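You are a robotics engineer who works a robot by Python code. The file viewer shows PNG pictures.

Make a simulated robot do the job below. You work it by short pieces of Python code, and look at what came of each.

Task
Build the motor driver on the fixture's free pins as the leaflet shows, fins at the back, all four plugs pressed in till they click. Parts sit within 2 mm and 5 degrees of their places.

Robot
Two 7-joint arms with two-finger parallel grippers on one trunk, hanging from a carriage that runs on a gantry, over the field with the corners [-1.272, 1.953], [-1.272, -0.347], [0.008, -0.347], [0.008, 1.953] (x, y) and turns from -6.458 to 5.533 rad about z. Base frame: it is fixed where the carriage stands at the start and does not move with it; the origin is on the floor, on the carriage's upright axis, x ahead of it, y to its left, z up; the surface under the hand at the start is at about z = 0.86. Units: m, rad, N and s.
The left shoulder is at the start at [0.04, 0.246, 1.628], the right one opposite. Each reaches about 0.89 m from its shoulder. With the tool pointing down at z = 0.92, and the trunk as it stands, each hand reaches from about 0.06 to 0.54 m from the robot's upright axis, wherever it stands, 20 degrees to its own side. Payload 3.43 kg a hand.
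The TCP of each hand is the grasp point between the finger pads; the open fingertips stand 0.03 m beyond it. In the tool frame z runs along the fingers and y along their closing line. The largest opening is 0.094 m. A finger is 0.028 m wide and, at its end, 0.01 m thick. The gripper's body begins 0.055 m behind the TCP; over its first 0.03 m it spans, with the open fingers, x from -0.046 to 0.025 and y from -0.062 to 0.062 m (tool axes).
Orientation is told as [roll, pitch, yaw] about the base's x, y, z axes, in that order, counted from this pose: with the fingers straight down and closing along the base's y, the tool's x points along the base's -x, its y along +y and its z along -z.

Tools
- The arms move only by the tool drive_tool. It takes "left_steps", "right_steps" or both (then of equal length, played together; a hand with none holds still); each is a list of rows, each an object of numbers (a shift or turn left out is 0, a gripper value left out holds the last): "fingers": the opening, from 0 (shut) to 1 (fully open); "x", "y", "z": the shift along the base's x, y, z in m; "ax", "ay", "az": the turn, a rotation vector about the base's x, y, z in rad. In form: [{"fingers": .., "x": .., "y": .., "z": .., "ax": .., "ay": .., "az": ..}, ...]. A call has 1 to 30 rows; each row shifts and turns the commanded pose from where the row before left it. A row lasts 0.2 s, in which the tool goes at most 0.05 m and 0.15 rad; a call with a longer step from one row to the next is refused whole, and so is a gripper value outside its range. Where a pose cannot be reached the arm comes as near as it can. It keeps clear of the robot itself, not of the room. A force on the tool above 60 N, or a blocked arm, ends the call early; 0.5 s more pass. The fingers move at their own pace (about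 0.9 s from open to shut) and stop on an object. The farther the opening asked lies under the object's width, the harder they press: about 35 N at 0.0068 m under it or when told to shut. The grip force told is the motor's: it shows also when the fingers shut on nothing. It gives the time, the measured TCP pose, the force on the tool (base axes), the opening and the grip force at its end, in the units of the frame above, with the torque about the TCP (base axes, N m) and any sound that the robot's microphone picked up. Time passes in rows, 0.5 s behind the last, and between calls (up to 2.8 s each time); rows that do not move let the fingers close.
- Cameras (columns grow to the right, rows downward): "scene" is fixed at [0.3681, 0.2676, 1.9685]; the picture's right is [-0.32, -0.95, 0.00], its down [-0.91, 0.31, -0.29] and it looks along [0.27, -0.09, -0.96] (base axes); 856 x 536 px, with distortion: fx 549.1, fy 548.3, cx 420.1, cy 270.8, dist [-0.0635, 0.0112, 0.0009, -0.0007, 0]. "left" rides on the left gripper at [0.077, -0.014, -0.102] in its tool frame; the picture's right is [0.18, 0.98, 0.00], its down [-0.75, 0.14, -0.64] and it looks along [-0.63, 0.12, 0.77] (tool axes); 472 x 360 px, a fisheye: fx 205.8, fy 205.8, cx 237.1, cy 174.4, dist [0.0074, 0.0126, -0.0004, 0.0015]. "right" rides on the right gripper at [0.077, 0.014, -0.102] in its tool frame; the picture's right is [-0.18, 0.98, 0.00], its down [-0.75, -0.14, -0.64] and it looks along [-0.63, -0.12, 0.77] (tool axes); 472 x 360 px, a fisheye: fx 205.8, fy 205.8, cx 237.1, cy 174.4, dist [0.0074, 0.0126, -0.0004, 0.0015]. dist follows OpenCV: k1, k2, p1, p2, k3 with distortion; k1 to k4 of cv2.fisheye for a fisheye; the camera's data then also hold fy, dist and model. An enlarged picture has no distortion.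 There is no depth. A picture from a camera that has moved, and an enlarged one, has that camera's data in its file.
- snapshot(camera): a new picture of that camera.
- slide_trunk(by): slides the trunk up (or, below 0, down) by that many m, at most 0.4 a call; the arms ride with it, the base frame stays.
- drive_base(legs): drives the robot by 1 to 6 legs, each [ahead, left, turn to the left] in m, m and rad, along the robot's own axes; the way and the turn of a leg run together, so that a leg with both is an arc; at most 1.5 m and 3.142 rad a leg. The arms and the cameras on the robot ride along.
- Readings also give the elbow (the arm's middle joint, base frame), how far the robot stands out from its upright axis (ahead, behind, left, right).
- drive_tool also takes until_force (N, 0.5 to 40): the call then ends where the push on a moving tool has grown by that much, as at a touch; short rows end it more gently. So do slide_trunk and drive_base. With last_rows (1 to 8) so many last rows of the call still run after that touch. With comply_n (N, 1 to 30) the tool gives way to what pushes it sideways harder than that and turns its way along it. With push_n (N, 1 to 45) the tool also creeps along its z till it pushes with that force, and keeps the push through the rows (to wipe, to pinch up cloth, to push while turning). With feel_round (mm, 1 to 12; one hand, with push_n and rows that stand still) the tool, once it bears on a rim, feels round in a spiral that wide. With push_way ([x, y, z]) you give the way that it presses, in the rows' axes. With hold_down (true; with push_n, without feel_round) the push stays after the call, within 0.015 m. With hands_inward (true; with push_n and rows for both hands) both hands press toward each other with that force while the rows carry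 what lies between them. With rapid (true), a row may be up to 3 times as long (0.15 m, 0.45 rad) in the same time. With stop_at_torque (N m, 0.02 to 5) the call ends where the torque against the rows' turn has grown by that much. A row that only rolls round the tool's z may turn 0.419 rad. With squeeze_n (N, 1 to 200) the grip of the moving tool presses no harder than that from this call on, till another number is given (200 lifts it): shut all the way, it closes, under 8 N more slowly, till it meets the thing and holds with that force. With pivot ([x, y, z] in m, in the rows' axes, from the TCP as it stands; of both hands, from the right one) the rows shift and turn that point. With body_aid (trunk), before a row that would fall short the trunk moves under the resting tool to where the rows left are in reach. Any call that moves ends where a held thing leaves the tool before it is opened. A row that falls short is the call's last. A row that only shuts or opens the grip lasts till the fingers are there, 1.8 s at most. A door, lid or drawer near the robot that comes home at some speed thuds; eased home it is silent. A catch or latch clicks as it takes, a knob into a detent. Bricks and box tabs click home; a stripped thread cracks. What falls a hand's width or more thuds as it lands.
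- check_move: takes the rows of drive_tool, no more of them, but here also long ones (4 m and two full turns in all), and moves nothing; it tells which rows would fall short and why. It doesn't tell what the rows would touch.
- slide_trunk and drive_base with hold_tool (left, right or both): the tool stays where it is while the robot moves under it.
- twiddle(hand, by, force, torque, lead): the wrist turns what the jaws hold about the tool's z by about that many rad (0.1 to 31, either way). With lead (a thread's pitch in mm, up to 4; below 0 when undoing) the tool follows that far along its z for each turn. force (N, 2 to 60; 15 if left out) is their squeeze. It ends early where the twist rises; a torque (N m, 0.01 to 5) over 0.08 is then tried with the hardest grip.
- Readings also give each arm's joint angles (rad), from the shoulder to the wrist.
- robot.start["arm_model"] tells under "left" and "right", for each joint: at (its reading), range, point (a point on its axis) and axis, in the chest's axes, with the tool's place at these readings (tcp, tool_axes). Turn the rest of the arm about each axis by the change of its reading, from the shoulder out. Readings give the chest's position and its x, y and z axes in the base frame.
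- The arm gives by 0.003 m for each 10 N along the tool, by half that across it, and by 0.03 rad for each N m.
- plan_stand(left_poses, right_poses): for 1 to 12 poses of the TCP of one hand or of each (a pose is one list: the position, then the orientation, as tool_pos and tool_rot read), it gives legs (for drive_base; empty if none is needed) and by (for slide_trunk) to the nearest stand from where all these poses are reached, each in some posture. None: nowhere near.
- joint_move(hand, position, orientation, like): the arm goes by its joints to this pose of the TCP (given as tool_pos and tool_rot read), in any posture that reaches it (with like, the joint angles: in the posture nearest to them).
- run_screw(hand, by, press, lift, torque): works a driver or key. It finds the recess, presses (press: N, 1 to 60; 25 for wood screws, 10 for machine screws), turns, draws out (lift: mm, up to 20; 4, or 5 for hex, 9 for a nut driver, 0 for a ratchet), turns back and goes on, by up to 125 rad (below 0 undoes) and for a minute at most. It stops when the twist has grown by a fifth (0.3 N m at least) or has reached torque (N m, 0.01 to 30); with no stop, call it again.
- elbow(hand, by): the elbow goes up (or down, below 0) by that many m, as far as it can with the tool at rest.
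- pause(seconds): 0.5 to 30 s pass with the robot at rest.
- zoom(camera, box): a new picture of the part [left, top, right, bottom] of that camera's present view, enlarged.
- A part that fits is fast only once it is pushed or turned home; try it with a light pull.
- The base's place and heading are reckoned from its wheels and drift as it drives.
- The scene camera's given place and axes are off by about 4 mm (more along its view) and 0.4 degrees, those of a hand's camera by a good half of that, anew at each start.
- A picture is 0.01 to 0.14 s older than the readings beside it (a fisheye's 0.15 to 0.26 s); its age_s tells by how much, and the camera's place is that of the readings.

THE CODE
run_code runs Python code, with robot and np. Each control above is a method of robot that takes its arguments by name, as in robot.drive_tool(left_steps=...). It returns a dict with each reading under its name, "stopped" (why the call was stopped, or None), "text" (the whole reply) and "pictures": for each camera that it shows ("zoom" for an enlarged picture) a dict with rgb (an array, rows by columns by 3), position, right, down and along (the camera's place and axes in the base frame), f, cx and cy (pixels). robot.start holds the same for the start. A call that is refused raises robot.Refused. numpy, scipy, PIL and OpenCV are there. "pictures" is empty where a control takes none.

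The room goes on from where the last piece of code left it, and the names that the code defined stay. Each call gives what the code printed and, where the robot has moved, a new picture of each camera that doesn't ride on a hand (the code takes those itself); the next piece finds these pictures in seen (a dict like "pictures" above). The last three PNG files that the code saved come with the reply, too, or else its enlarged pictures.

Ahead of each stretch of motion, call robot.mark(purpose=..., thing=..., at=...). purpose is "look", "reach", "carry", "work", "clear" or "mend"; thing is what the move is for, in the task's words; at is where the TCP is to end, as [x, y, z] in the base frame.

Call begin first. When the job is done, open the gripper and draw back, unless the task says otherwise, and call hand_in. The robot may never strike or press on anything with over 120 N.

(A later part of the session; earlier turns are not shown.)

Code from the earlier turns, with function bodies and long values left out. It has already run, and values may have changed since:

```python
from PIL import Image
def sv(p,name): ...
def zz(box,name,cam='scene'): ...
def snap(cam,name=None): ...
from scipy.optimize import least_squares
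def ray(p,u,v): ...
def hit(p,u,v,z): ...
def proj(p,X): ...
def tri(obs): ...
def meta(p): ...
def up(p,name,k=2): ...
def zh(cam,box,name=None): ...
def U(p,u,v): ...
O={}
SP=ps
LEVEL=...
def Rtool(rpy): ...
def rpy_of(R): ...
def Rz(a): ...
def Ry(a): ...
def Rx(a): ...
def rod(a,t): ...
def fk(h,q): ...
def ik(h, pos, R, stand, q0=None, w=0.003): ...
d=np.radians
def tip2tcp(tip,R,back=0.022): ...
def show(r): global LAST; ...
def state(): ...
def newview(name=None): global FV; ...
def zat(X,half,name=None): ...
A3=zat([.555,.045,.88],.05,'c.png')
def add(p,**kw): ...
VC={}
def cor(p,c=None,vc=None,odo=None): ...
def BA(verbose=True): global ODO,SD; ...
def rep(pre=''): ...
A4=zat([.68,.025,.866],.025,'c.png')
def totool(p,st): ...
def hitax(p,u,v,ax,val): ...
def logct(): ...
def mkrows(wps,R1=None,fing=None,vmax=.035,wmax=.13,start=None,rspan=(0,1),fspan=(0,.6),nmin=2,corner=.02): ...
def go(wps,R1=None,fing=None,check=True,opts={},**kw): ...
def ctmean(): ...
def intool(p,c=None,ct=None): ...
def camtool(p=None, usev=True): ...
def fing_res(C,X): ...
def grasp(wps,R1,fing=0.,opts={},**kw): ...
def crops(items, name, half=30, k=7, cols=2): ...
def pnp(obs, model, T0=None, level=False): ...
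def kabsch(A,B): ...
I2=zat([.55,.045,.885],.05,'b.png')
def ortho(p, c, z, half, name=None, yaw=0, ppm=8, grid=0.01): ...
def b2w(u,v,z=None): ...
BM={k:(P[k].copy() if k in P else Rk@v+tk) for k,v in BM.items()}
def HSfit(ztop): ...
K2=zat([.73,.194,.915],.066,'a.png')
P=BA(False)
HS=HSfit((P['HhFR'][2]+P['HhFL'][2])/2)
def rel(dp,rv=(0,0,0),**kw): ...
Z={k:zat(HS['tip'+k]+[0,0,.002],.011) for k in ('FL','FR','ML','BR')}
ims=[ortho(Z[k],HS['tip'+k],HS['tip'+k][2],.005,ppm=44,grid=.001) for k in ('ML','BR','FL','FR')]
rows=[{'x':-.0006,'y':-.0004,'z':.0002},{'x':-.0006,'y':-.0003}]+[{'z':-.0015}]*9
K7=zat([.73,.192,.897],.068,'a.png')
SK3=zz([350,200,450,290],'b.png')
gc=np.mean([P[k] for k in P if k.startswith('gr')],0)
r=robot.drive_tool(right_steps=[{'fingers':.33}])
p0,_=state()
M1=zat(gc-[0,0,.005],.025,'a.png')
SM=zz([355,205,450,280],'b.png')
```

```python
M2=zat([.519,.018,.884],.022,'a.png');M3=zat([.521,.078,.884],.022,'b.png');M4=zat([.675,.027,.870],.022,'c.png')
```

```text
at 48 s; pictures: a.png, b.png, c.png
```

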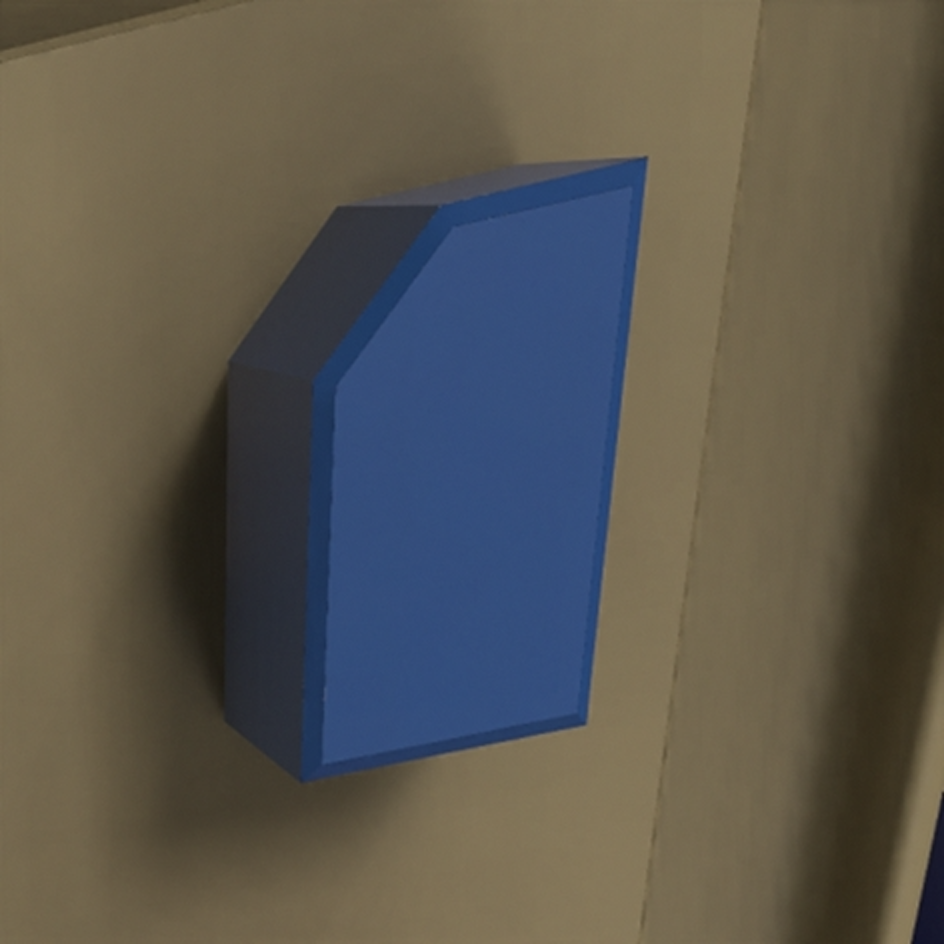

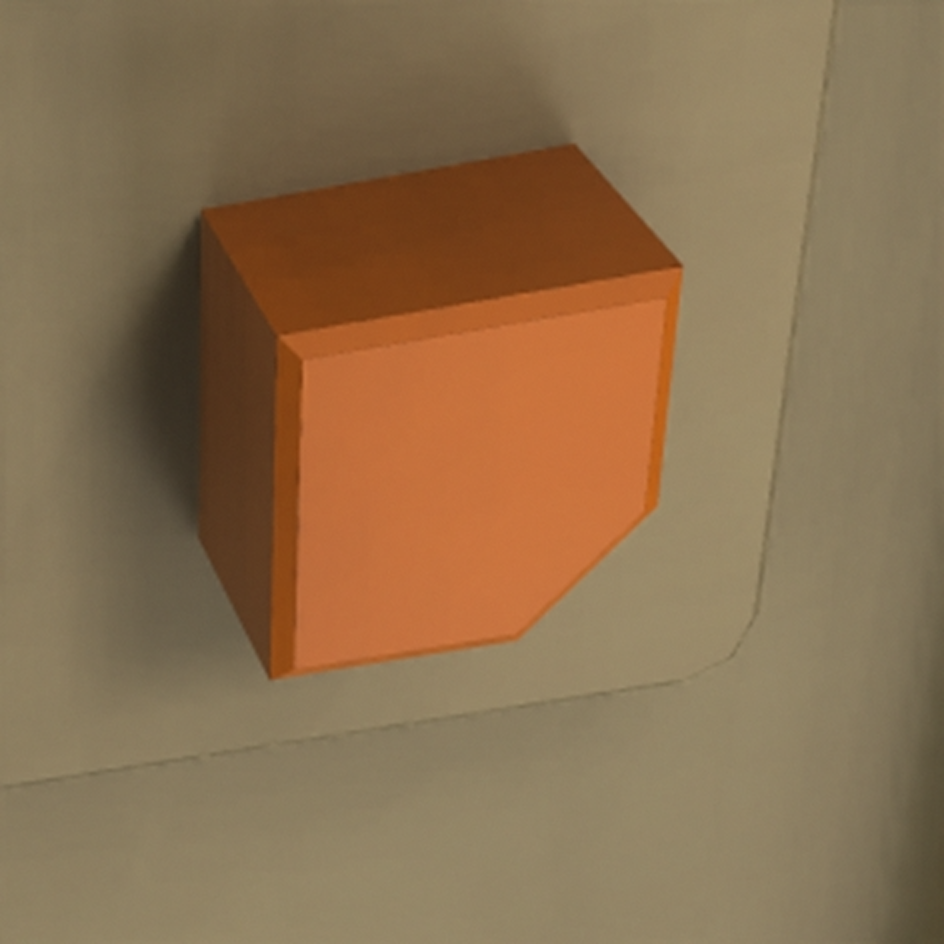

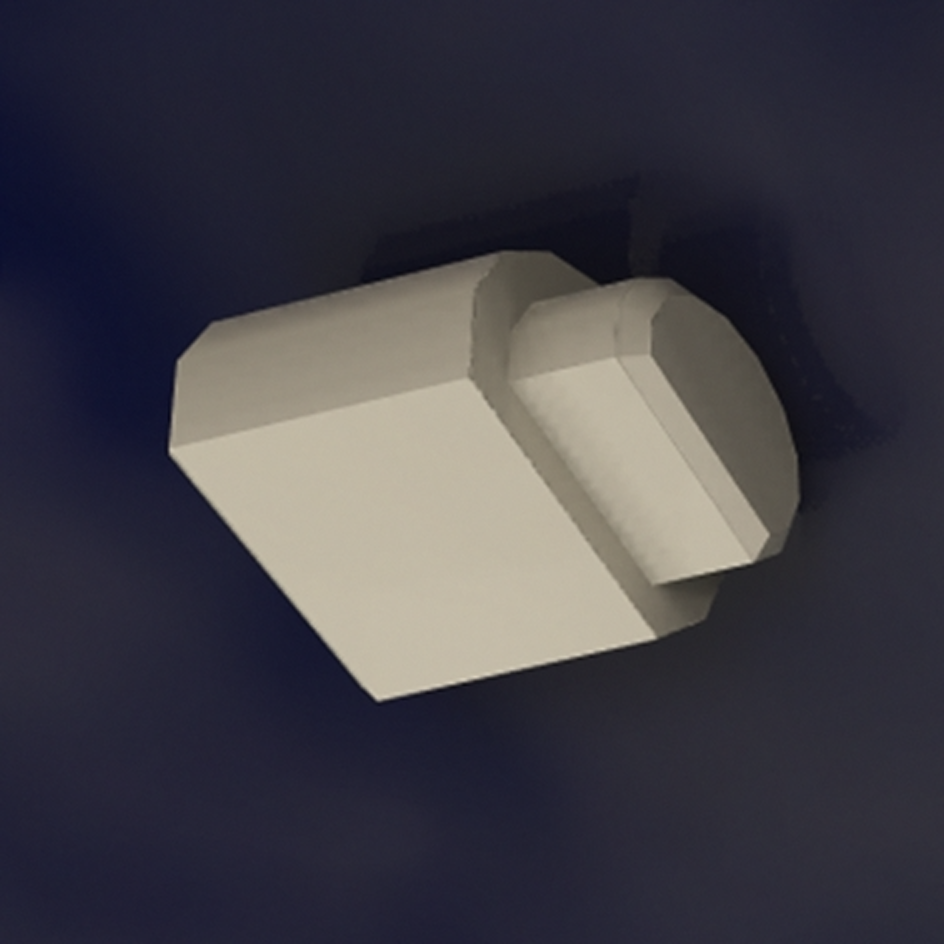

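```python
add(M1,grBR=(288,260),grFR=(558,298),grFL=(616,631),grBL=(399,741),GoBR=(260,227),GoFR=(574,274),GoFL=(638,631),GoBL=(388,752),GuFR=(569,141))
add(A3,GoFR=(724,733),GoFL=(861,762),GoBL=(901,843),GuFR=(776,690),LoFR=(81,175),LoFL=(325,240),LoBL=(374,382),LuFL=(439,221),LuBL=(476,351),OoFR=(642,308),OoBL=(813,489),OuFR=(710,288),OuBL=(865,457))
add(I2,GoFR=(789,615),GoFL=(920,595),GuFR=(832,550),LoFR=(46,320),LoFL=(231,283),LoBL=(339,403),LuFL=(346,216),LuBL=(438,329),OoFR=(506,210),OoBL=(739,325),OuBL=(795,268))
add(M2,LoFR=(648,156),LoFL=(586,725),LoBL=(301,783),LuBL=(225,720),blFR=(632,186),blFL=(579,713),blBL=(323,764))
add(M3,orBR=(303,361),orFR=(665,299),orBL=(294,669),OoFR=(683,265),OoBL=(271,680),OuFR=(575,143),OuBL=(198,537))
add(M4,wBR=(169,451),wFR=(470,377),wFL=(657,638),wBL=(378,702),wtR=(651,354),wtL=(769,533),wuR=(513,381),wuL=(653,585))
add(A4,wtR=(375,364),wtL=(553,371),wuR=(384,451),wuL=(580,457))
add(SM,BsgBR=(516,288),BsbBL=(192,240),BswBR=(312,354),BswBL=(256,371))
for k in ('blFL','blBL','blFR','orBR','orFR','orBL'): O[k]=[o for o in O[k] if o[0] is not SP]
LEVEL.append(['BsgBR','BsbBL','BswBR','BswBL'])
CTM=ctmean();P=BA(True)
for s in ('gr','G','L','O','w','Bs'): rep(s)
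print(camtool()[0],rpy_of(camtool()[1]))
```

```text
scene [-0.1385 -2.2565  0.8373] [ 0.0139  0.205  -0.028 ]
left [-3.0221 -0.0695  4.1581] [-0.2078  0.1734  0.1098]
right [ 0.5321 -3.0764 -4.2147] [-0.101   0.0536  0.0884]
odo [-0.0013  0.      0.0013]
view -1 [ 0.07 -0.06 -0.07  0.26 -0.17  0.02]
view 0 [-0.08  0.06 -0.53  0.29  0.37  0.16]
view 1 [-0.11 -0.48  1.74 -0.15 -1.    0.01]
view 2 [-1.87 -0.1  -0.11 -0.05  0.46 -0.06]
view 3 [ 0.11  0.68 -0.26  0.22  0.24  0.58]
view 4 [-0.84 -0.42 -0.28 -0.23  2.85  0.22]
view 6 [-0.22 -0.11  0.56 -0.35  0.21  0.07]
view 8 [ 0.46  0.03  0.02  0.02 -0.39  0.3 ]
view 9 [ 0.64 -0.14  0.01 -0.14 -0.47  0.25]
view 10 [ 0.34  0.08 -0.09  0.13 -0.3   0.15]
view 11 [ 0.32  0.39  2.46  0.61 -1.2  -0.46]
view 12 [-0.48  0.01 -0.91  0.08  0.57 -0.03]
view 14 [-0.03  0.07  0.01  0.09  0.1   0.03]
view 17 [-0.01 -0.43 -0.11 -0.15 -0.08 -0.24]
view 18 [ 0.33  0.66  0.17  0.62 -0.43 -3.01]
rms 1.0221165385321775
sd right cam [0.3798 0.4926 0.8866 1.325  1.2382 1.235 ]
grBR [0.5918 0.0597 0.8883] [0.23 0.09 0.08 0.28]
grBL [0.5926 0.0893 0.889 ] [0.51 0.23 0.25 0.68]
grFR [0.5787 0.0647 0.8885] [0.37 0.07 0.21 0.24]
grFL [0.5793 0.0849 0.8887] [0.35 0.3  0.2  0.08]
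GoFR [0.5777 0.064  0.8873] [0.03 0.21 0.18]
GoFL [0.5783 0.086  0.8873] [0.05 0.1  0.06]
GoBL [0.5939 0.0907 0.8878] [0.09 0.09]
GuFR [0.5775 0.064  0.8704] [0.03 0.07 0.05]
LoFR [0.5106 0.003  0.8905] [0.04 0.09 0.07]
LoFL [0.5115 0.0307 0.8908] [0.13 0.12 0.02]
LoBL [0.5291 0.0302 0.8908] [0.08 0.1  0.07]
LuFL [0.5114 0.0313 0.8708] [0.05 0.05]
LuBL [0.5291 0.0301 0.8701] [0.04 0.06 0.09]
OoFR [0.5116 0.0673 0.8869] [0.04 0.09 0.14]
OoBL [0.5318 0.0862 0.8872] [0.05 0.05 0.  ]
OuFR [0.5116 0.0672 0.8701] [0.13 0.13]
OuBL [0.5318 0.0862 0.8702] [0.09 0.03 0.09]
wBR [0.6884 0.019  0.8777] [0.36 0.13 0.3  0.3 ]
wBL [0.6885 0.0354 0.8741] [0.73 0.17 0.13 0.54]
wFR [0.6695 0.0191 0.8774] [0.14 0.06 0.1  0.1 ]
wFL [0.6697 0.0355 0.8738] [0.46 0.05 0.28 0.28]
wtR [0.6615 0.0209 0.873 ] [0.03 0.03]
wtL [0.6617 0.0321 0.8703] [0. 0.]
wuR [0.6692 0.0204 0.8744] [0.05 0.05]
wuL [0.6694 0.0331 0.8717] [0.07 0.07]
BsgBR [0.7255 0.1528 0.9065] [0.27 0.27]
BswBR [0.7252 0.2143 0.9065] [0.01 0.01]
BswBL [0.7253 0.2311 0.9065] [0.07 0.07]
BsbBL [0.7689 0.2364 0.9064] [0.12 0.12]
[0.5847 0.073  0.9357] [-0.0029 -0.0009  1.5433]
at 48 s; pictures: none, as the robot has not moved
```

```python
i=[j for j,g_ in enumerate(LEVEL) if 'blFL' in g_][0];LEVEL[i]=['blFL','blBL','blFR'];LEVEL+=[['orBR','orFR','orBL'],['grBR','grBL','grFR','grFL']]
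P=BA(False)
for s in ('gr','G','bl','or','w'): rep(s)
gc=np.mean([P[k] for k in P if k.startswith('gr')],0);v=P['grBL']-P['grBR']+P['grFL']-P['grFR'];yawG=np.arctan2(v[1],v[0]);print(gc,np.degrees(yawG),camtool()[0])
def Bfit(pic,obs,zrim):
    A=[BM[k] for k in obs];B=[hit(cor(pic),*uv,zrim+BM[k][2]-BM['swBR'][2]) for k,uv in obs.items()]
    Rk,tk=kabsch(A,B);return {k:Rk@v+tk for k,v in BM.items()}
Rk,tk=kabsch([BM[k] for k in BM if k in P],[P[k] for k in BM if k in P]);BM={k:(P[k].copy() if k in P else Rk@v+tk) for k,v in BM.items()}
SMO=dict(sgBR=(516,288),sgBL=(408,321),sbBL=(192,240),swBR=(312,354),swBL=(256,371),soBL=(382,176))
BS=Bfit(SM,SMO,.907)
for k in BS:
    if k[0]=='c': print(k,BS[k])
robot.mark(purpose='reach',thing='grey plug',at=[float(gc[0]),float(gc[1]),0.906])
grasp([[gc[0],gc[1]-.0004,.906]],Rtool([0,0,yawG]),start=camtool(),vmax=.01)
newview();logct();print(camtool()[0],rpy_of(camtool()[1]))
N1=zat(gc-[0,0,.012],.025,'a.png');Nstate=camtool()
```

```text
scene [-1.5649 -3.6326  1.1451] [-0.0553  0.279  -0.0402]
left [-2.933  -0.1135  4.3578] [-0.1667  0.1502  0.1151]
right [ 0.7235 -2.5932 -3.7661] [0.092  0.001  0.0667]
odo [-0.0008 -0.0001  0.0016]
rms 0.7378209550524654
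sd right cam [0.3671 0.4904 0.8661 1.2992 1.2168 1.2225]
grBR [0.5918 0.0596 0.8882] [0.22 0.05 0.08 0.2 ]
grBL [0.5927 0.0892 0.8884] [0.52 0.23 0.22 0.61]
grFR [0.5788 0.0647 0.8883] [0.4  0.08 0.22 0.32]
grFL [0.5794 0.0849 0.8884] [0.38 0.29 0.23 0.08]
GoFR [0.5777 0.0639 0.8873] [0.1  0.26 0.18]
GoFL [0.5783 0.0859 0.8873] [0.11 0.14 0.04]
GoBL [0.594  0.0906 0.8876] [0.03 0.03]
GuFR [0.5775 0.0638 0.8704] [0.07 0.09 0.04]
blFL [0.5124 0.0298 0.892 ] [0.07 0.06 0.04]
blBL [0.528  0.0293 0.892 ] [0.15 0.13 0.04]
blFR [0.5116 0.0042 0.892 ] [0.17 0.05 0.16]
orBR [0.5303 0.0677 0.8882] [0.15 0.08 0.09]
orFR [0.5128 0.0683 0.8882] [0.03 0.01 0.02]
orBL [0.5309 0.0852 0.8882] [0.2  0.21 0.04]
wBR [0.6887 0.0188 0.8773] [0.35 0.19 0.3  0.21]
wBL [0.6887 0.0352 0.8736] [0.71 0.24 0.13 0.43]
wFR [0.6696 0.0189 0.8771] [0.12 0.02 0.1  0.04]
wFL [0.6698 0.0353 0.8734] [0.45 0.05 0.26 0.21]
wtR [0.6616 0.0207 0.8727] [0. 0.]
wtL [0.6618 0.0319 0.87  ] [0.02 0.02]
wuR [0.6693 0.0202 0.874 ] [0.07 0.07]
wuL [0.6695 0.0329 0.8714] [0.05 0.05]
[0.5857 0.0746 0.8883] 88.20274752454338 [0.5847 0.0728 0.9359]
kabsch res mm [0.1  0.16 0.11 0.08 0.11 0.03 0.05 0.05 0.05 0.04 0.07] rot deg [-0.0138  0.07    0.0166]
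kabsch res mm [0.39 0.14 0.33 0.27 0.37 0.58] rot deg [0.0001 0.0016 1.6768]
cblue [0.7597 0.2224 0.9071]
corange [0.7593 0.1686 0.9071]
cwhite [0.7175 0.2226 0.9071]
cgrey [0.7173 0.1689 0.9071]
stopped None t 50.1
  right_tool_pos [0.586, 0.0753, 0.9048]
  right_tool_rot [-0.003, -0.001, 1.538]
  right_ft_force [0.2, 0.5, 0.0]
  right_wrist_torque [-0.02, 0.01, -0.01]
  right_gripper_width 0.0145
  right_grasp_force 35.1
  right_joint angles [-0.054, -0.126, 1.196, 1.703, -0.438, -1.564, -1.002]
  chest position [0.0038, 0.0402, 1.4682]
[0.5851 0.0741 0.9056] [-0.004   0.0002  1.5396]
at 50 s; pictures: scene, a.png
```

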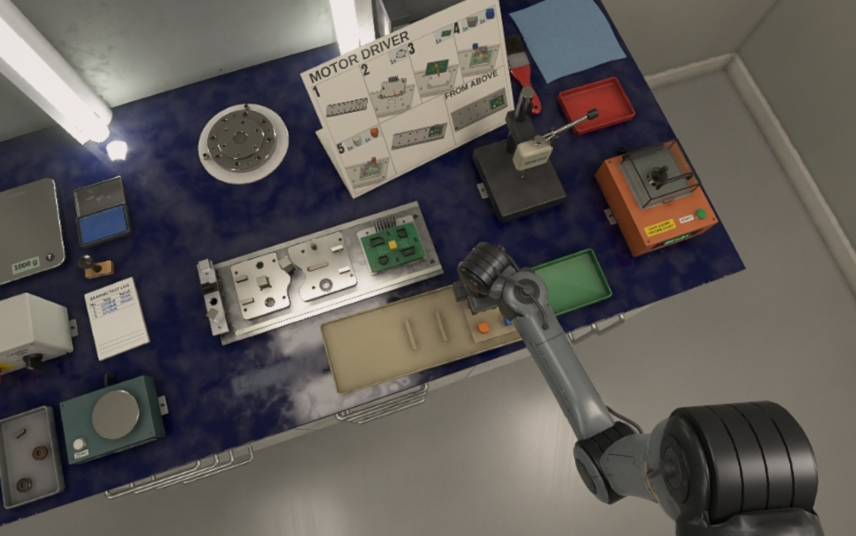

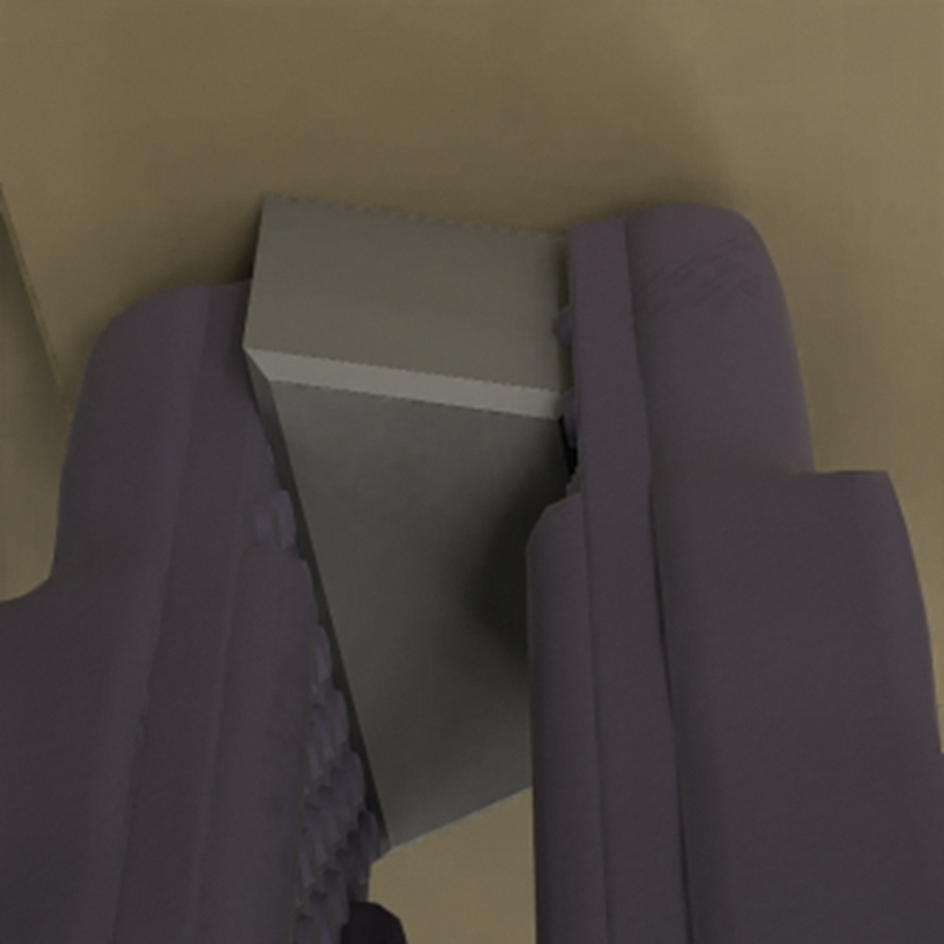

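```python
robot.mark(purpose='carry',thing='grey plug',at=[0.7173,0.1689,0.943])
p0,_=state();c=BS['cgrey']
go([[p0[0],p0[1],.968],[c[0],c[1],.972],[c[0],c[1],.958]],Rtool([-.002,0,d(89.7)]),rspan=(.35,.9),vmax=.028,corner=.03,start=((p0+camtool()[0])/2,state()[1]))
newview('c.png');logct();print(camtool()[0],rpy_of(camtool()[1]))
N2=zat(c+[0,0,.012],.028,'a.png');N3=zat([.738,.175,.905],.06,'b.png')
```

```text
stopped None t 52.8
  right_tool_pos [0.717, 0.17, 0.9582]
  right_tool_rot [0.0, -0.004, 1.562]
  right_ft_force [0.5, 0.3, -0.3]
  right_wrist_torque [0.01, 0.02, -0.02]
  right_gripper_width 0.0145
  right_grasp_force 35.4
  right_joint angles [0.183, 0.255, 1.028, 1.321, -0.377, -1.639, -0.937]
  chest position [0.0038, 0.0402, 1.4682]
[0.7176 0.1675 0.9559] [ 0.0008 -0.0028  1.5632]
at 53 s; pictures: scene, c.png, a.png, b.png
```

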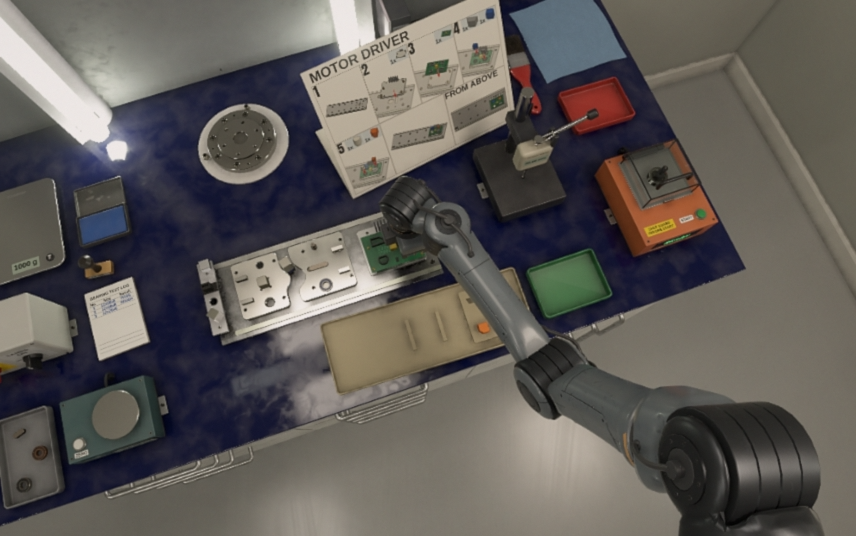

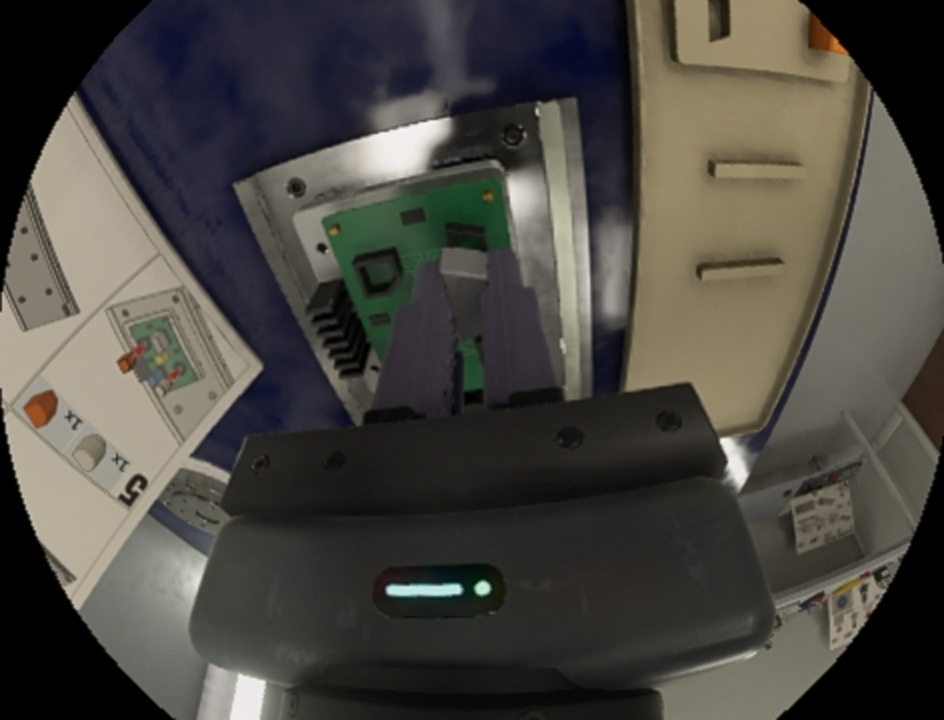

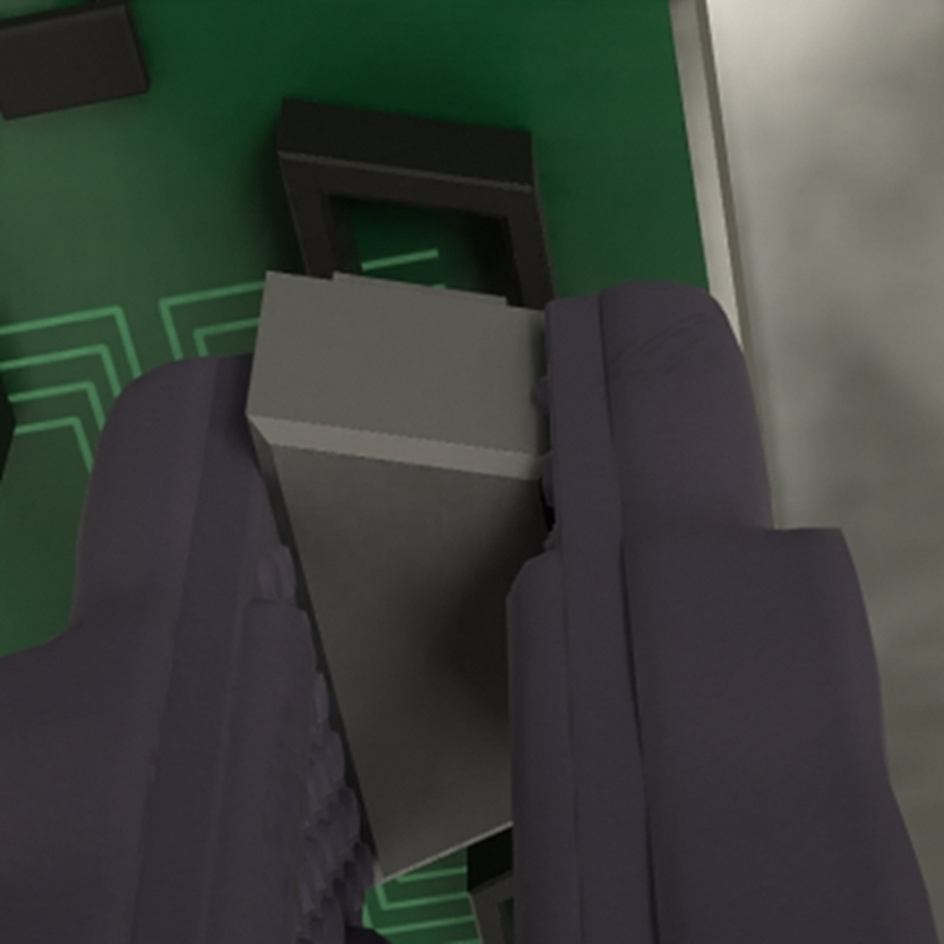

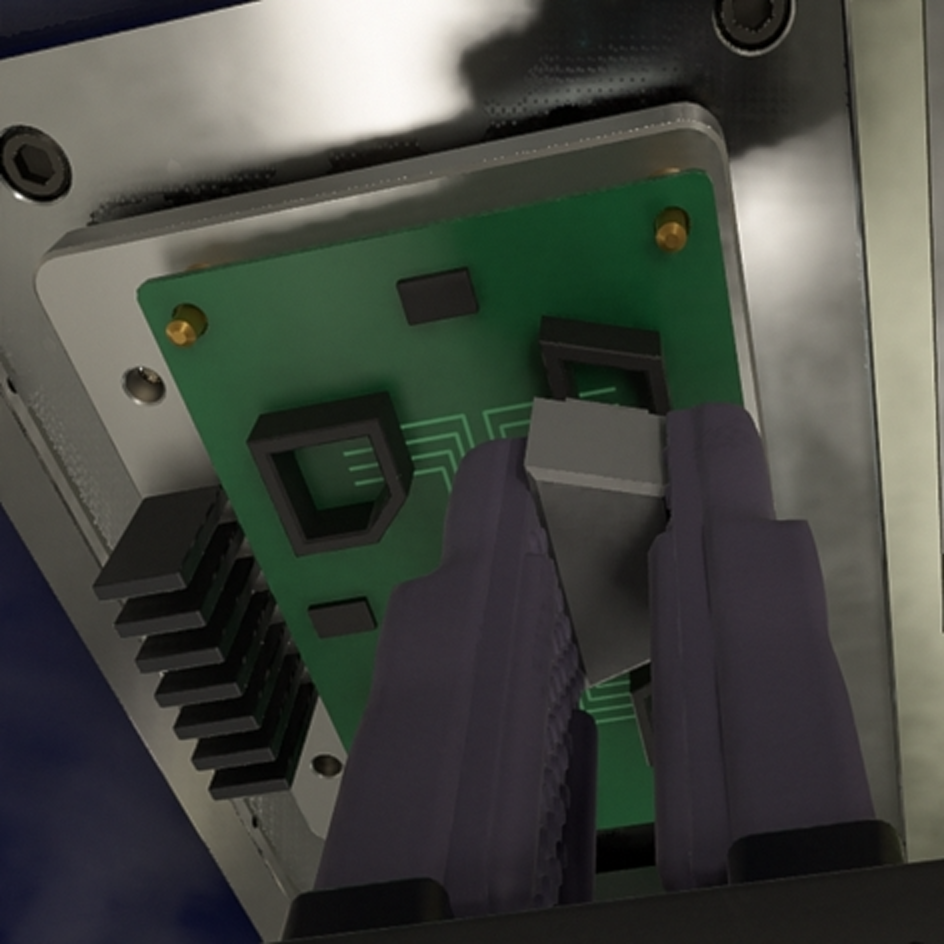

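```python
def fixview(obs):
    # obs: (picture, world point, (U,V)) of one view -> sets its pose correction
    v=obs[0][0]['view']
    def f(x):
        r=[(proj(cor(p,vc=x),X)-U(p,*uv)[1:])/max(.6,p['f']/1200) for p,X,uv in obs]
        return np.r_[np.concatenate(r),x/np.r_[[.001]*3,[.0012]*3]]
    s=least_squares(f,np.zeros(6),x_scale=.001,loss='soft_l1');VC[v]=s.x;print('view fix',np.round(s.x*1000,2),'res',np.round(s.fun[:-6],1))
def held(obs,model,Rrel,zguess,sz=.0005):
    # translation of a held part with known rotation; zguess: z of the model's origin
    def f(x):
        r=[(proj(cor(p),Rrel@model[k]+x)-U(p,*uv)[1:])/max(.6,p['f']/1200) for p,k,uv in obs]
        return np.r_[np.concatenate(r),(x[2]-zguess)/sz]
    s=least_squares(f,np.r_[state()[0][:2],zguess],x_scale=.001,loss='soft_l1');print('held res',np.round(s.fun,1));return s.x
add(N3,fScrewB=(35,163),HtipFR=(673,240),HtipBR=(177,336),HhBR=(143,385),HhBL=(326,766),BsoBL=(296,557),BsoBR=(247,442));add(N2,BsgBR=(277,153))
add(SM,BsoBL=(382,176),BsoBR=(446,158),HtipBR=(488.5,132),HhBR=(437,117.5),HhBL=(176,199.5))
O['HtipFR']=[o for o in O['HtipFR'] if o[0] is not K2]
add(K7,HtipFR=(172,466),HtipFL=(823,347),HtipBR=(309,768))
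LEVEL[[j for j,g_ in enumerate(LEVEL) if 'BsgBR' in g_][0]]+=['BsoBL','BsoBR'];LEVEL+=[['HtipFR','HtipFL','HtipBR'],['HhFR','HhFL','HhBR','HhBL']]
CTM=ctmean();P=BA(False);rep('Bs');rep('H');print(VC[FV['view']]*1000)
Rk,tk=kabsch([BM[k] for k in BM if k in P],[P[k] for k in BM if k in P]);BM={k:(P[k].copy() if k in P else Rk@v+tk) for k,v in BM.items()}
ks=[k for k in BM if 'B'+k in P];Rk,tk=kabsch([BM[k] for k in ks],[P['B'+k] for k in ks]);BS={k:Rk@v+tk for k,v in BM.items()}
for k in BS:
    if k[0]=='c': print(k,BS[k])
zr2=BS['cgrey'][2]
for k,uv in (('igrey1',(327,193)),('igrey2',(504,217))): print(k,(hit(cor(N2),*U(N2,*uv)[1:],zr2)-BS[k])*1000)
gc=np.mean([P[k] for k in P if k.startswith('gr')],0)
GM={k:P[k]-gc for k in P if k[:2] in('gr','Go','Gu')};GM['GoBR']=hit(cor(M1),*U(M1,260,227)[1:],P['GoFR'][2])-gc;GM['GuBR']=np.r_[GM['GoBR'][:2],GM['GuFR'][2]]
ct,cR=camtool();Rrel=cR@Nstate[1].T
X=held([(N2,'GoBR',(247,413)),(N2,'GuBR',(267,271)),(N2,'grBR',(271,445)),(N2,'grBL',(385,875))],GM,Rrel,ct[2]-(.9053-gc[2]))
print(ct,X,(BS['cgrey']-X)*1000)
```

```text
scene [-1.5205 -5.0037  1.7348] [-0.1081  0.2854  0.025 ]
left [-3.2513  0.0725  5.1117] [-0.1717  0.1197  0.1367]
right [ 0.7539 -2.4281 -3.1616] [ 0.0976 -0.0543  0.0912]
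odo [-0.001   0.0003  0.0013]
rms 0.7342373090976876
sd right cam [0.3225 0.4933 0.7736 1.2762 1.2102 1.2093]
BsgBR [0.7265 0.1522 0.9052] [0.33 0.52 0.19]
BswBR [0.726  0.2141 0.9053] [0.1 0.1]
BswBL [0.7262 0.2309 0.9053] [0.1 0.1]
BsbBL [0.7697 0.2361 0.9053] [0.22 0.22]
BsoBL [0.7705 0.1779 0.9053] [0.2 0.2]
BsoBR [0.7701 0.1585 0.9052] [0.04 0.04]
HhFR [0.7076 0.1553 0.8861] [0. 0.]
HhFL [0.708  0.2363 0.886 ] [0.03 0.03]
HtipFR [0.7069 0.1438 0.9015] [0.28 0.14 0.26]
HtipFL [0.7072 0.2477 0.9014] [0.01 0.09 0.08]
HtipBR [0.7749 0.1435 0.9014] [0.16 0.41 0.57]
HhBR [0.7903 0.1551 0.8861] [0.03 0.03]
HhBL [0.7906 0.2358 0.886 ] [0.02 0.02]
[ 0.0039  0.701   0.5832  0.7817 -0.4414  0.3675]
kabsch res mm [0.02 0.01 0.01 0.01 0.01 0.01 0.01 0.01 0.02 0.   0.01] rot deg [-0.0146  0.0122 -0.0622]
kabsch res mm [0.07 0.15 0.24 0.18 0.2 ] rot deg [0.0362 0.0764 1.8582]
cblue [0.7607 0.2222 0.9052]
corange [0.7605 0.1684 0.9052]
cwhite [0.7185 0.2222 0.9053]
cgrey [0.7185 0.1686 0.9053]
igrey1 [ 0.2438 -0.4171  0.0134]
igrey2 [ 0.0879 -0.1659 -0.0173]
held res [-1.   0.1 -1.2 -0.1  1.3  0.4  1.  -0.6  0.2]
[0.7177 0.1683 0.9566] [0.7188 0.1688 0.9394] [ -0.3018  -0.2603 -34.0565]
at 53 s; pictures: none, as the robot has not moved
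```

```python
def tail(r):
    print([l for l in r['text'].split('\n') if not l.startswith(('left','right_','trunk','robot x','stands','chest','time'))])
robot.mark(purpose='work',thing='grey plug',at=[0.7175,0.168,0.941])
rows=[{'x':-.0001,'y':-.0003,'z':-.002}]*2+[{'z':-.002}]*8
r=robot.drive_tool(right_steps=rows,until_force=6);show(r);tail(r)
newview();logct();print(camtool()[0],rpy_of(camtool()[1]))
N4=zat(BS['cgrey']+[0,0,.006],.028,'a.png')
```

```text
stopped stopped in row 8 (right hand): the force on the tool changed by as much as was asked; the commanded pose now lies on the row's line, as far along as the tool got t 54.9
  right_tool_pos [0.7171, 0.169, 0.9468]
  right_tool_rot [0.0, -0.004, 1.562]
  right_ft_force [0.2, -0.2, -0.6]
  right_wrist_torque [0.0, -0.01, 0.0]
  right_gripper_width 0.0145
  right_grasp_force 34.9
  right_joint angles [0.176, 0.26, 1.018, 1.29, -0.372, -1.606, -0.934]
  chest position [0.0038, 0.0402, 1.4681]
["right joints allow a turn about the tool's z of: [6.283, -3.84]", "stopped in row 8 (right hand): the force on the tool changed by as much as was asked; the commanded pose now lies on the row's line, as far along as the tool got"]
[0.7177 0.1689 0.9452] [-0.0009 -0.004   1.5641]
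at 55 s; pictures: scene, a.png
```

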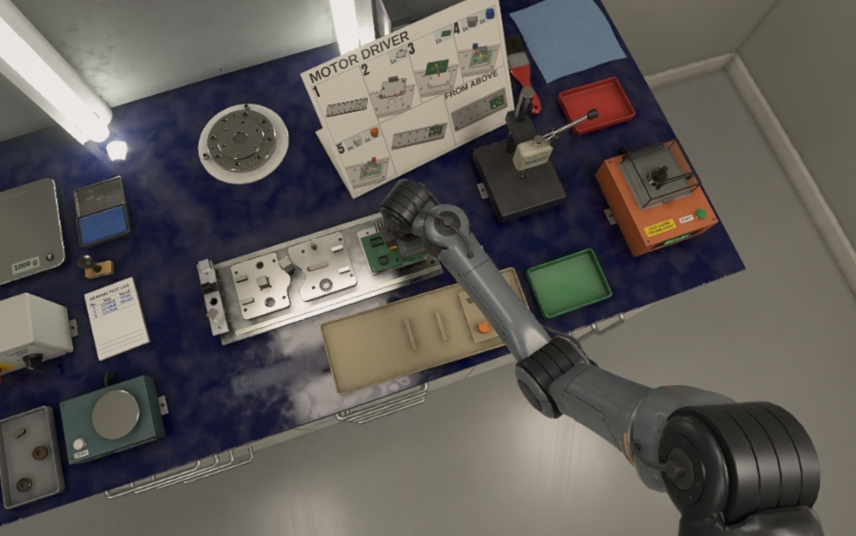

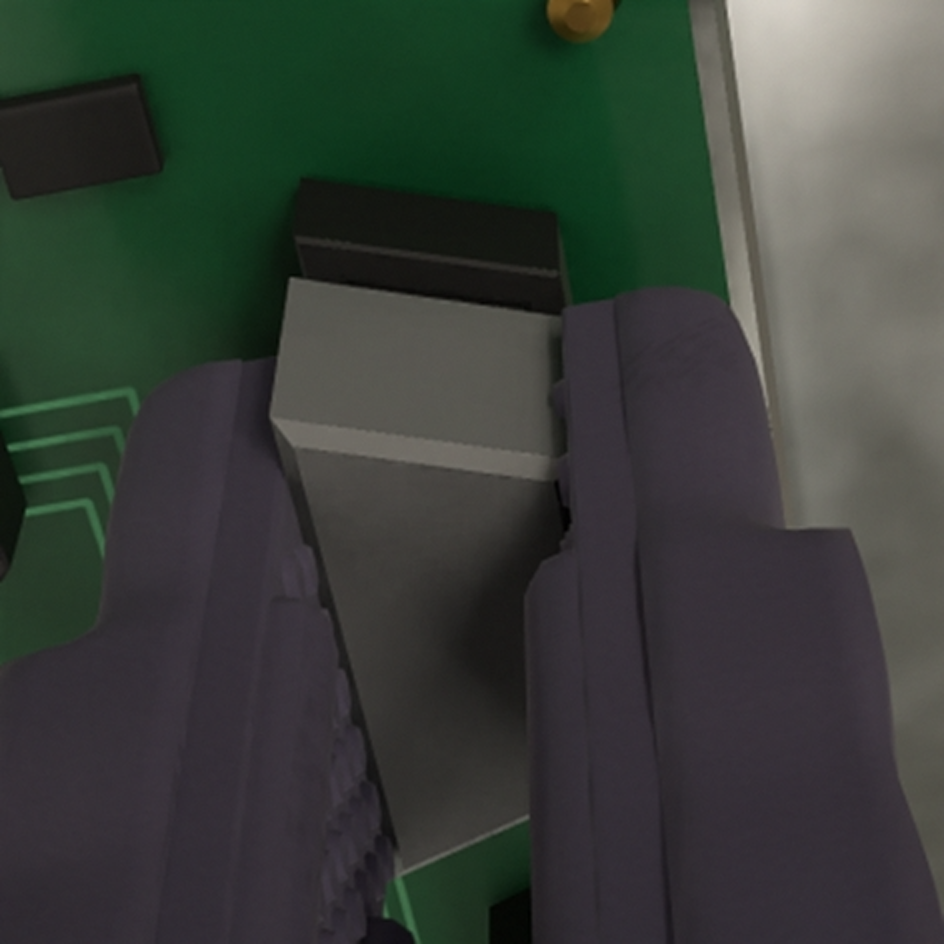

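```python
r=robot.drive_tool(right_steps=[{'z':-.0015}]*9,until_force=22);show(r);tail(r)
newview();logct();print(camtool()[0],rpy_of(camtool()[1]))
N5=zat(BS['cgrey']+[0,0,.006],.028,'a.png');zz([375,230,425,275],'b.png');
```

```text
stopped stopped in row 9 (right hand): the force on the tool changed by as much as was asked; the commanded pose now lies on the row's line, as far along as the tool got t 57.5
  right_tool_pos [0.7175, 0.171, 0.9395]
  right_tool_rot [-0.001, -0.003, 1.562]
  right_ft_force [0.2, 1.3, 0.0]
  right_wrist_torque [-0.04, 0.0, -0.02]
  right_gripper_width 0.0145
  right_grasp_force 35.4
  right_joint angles [0.171, 0.264, 1.012, 1.278, -0.37, -1.59, -0.93]
  chest position [0.004, 0.0403, 1.4679]
["right joints allow a turn about the tool's z of: [6.283, -3.84]", 'heard: snap', "stopped in row 9 (right hand): the force on the tool changed by as much as was asked; the commanded pose now lies on the row's line, as far along as the tool got"]
[0.7164 0.1684 0.9405] [-0.001  -0.0022  1.5668]
at 58 s; pictures: scene, a.png, b.png
```

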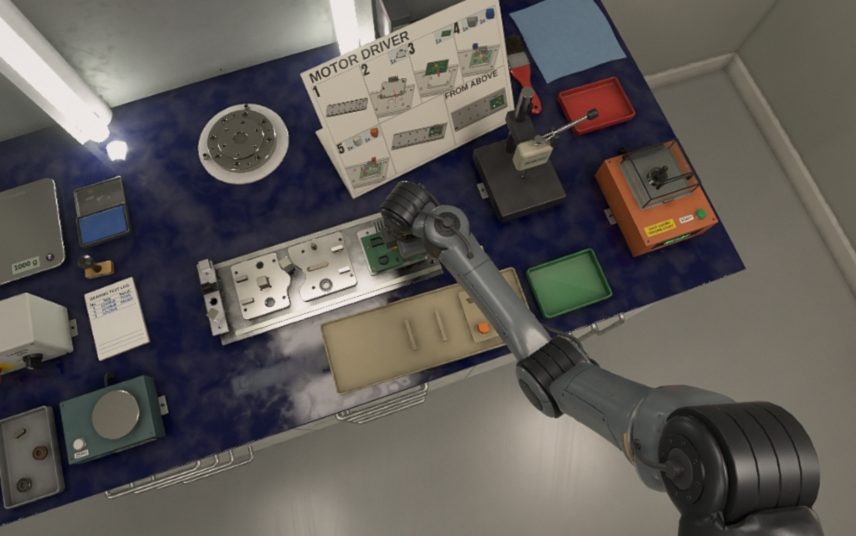

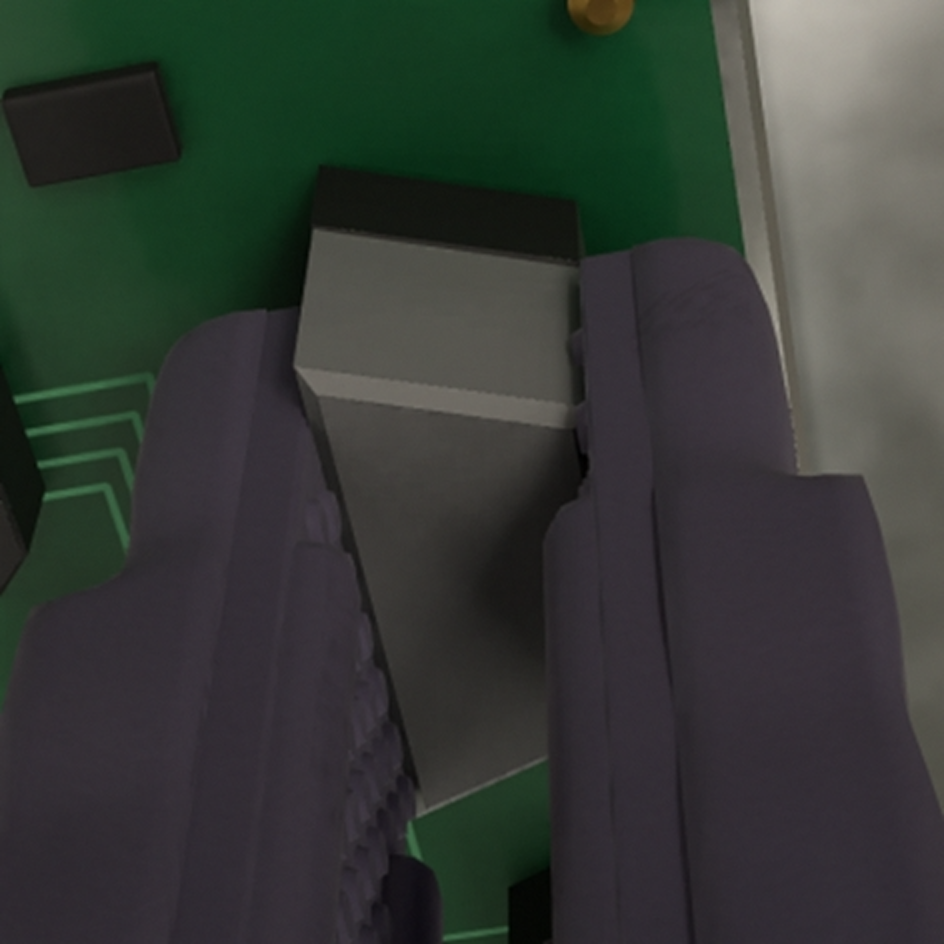

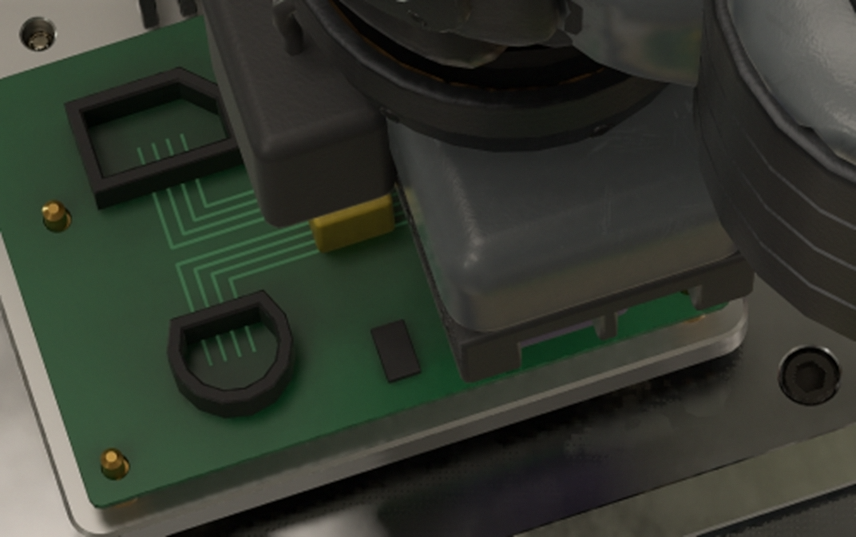

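```python
bc=(P['blFR']+P['blBL'])/2;v=P['LoFL']-P['LoFR'];yawL=np.arctan2(v[1],v[0]);print(bc,np.degrees(yawL))
robot.mark(purpose='clear',thing='grey plug',at=[0.7175,0.169,0.972])
r=robot.drive_tool(right_steps=[{'fingers':.32}]);show(r)
robot.mark(purpose='reach',thing='blue plug',at=[float(bc[0]),float(bc[1]),0.909])
p0=(state()[0]+camtool()[0])/2
go([[p0[0],p0[1],.978],[bc[0],bc[1],.955],[bc[0],bc[1],.932]],Rtool([0,0,yawL]),rspan=(.25,.9),vmax=.035,corner=.018,start=(p0,state()[1]))
newview('c.png');logct();print(camtool()[0],rpy_of(camtool()[1]))
Q1=zat(bc-[0,0,.005],.025,'a.png');SQ=zz([355,205,450,280],'b.png');SQ['cam']='scene'
```

```text
[0.52   0.0167 0.8917] 88.03086757006787
stopped None t 58.3
  right_tool_pos [0.7174, 0.1696, 0.9408]
  right_tool_rot [-0.001, -0.003, 1.562]
  right_ft_force [0.6, -0.4, 0.6]
  right_wrist_torque [0.01, -0.01, 0.0]
  right_gripper_width 0.0307
  right_grasp_force 0.0
  right_joint angles [0.169, 0.262, 1.014, 1.279, -0.372, -1.59, -0.93]
  chest position [0.0038, 0.0402, 1.4682]
stopped None t 62.4
  right_tool_pos [0.5204, 0.0183, 0.9319]
  right_tool_rot [0.003, 0.003, 1.547]
  right_ft_force [0.7, -0.8, 0.2]
  right_wrist_torque [-0.01, 0.04, -0.04]
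  right_gripper_width 0.0307
  right_grasp_force 0.0
  right_joint angles [-0.225, -0.22, 0.948, 1.918, 0.908, -1.642, -2.122]
  chest position [0.0037, 0.0401, 1.4686]
[0.5211 0.0167 0.9301] [0.0037 0.0032 1.5481]
at 62 s; pictures: scene, c.png, a.png, b.png
```

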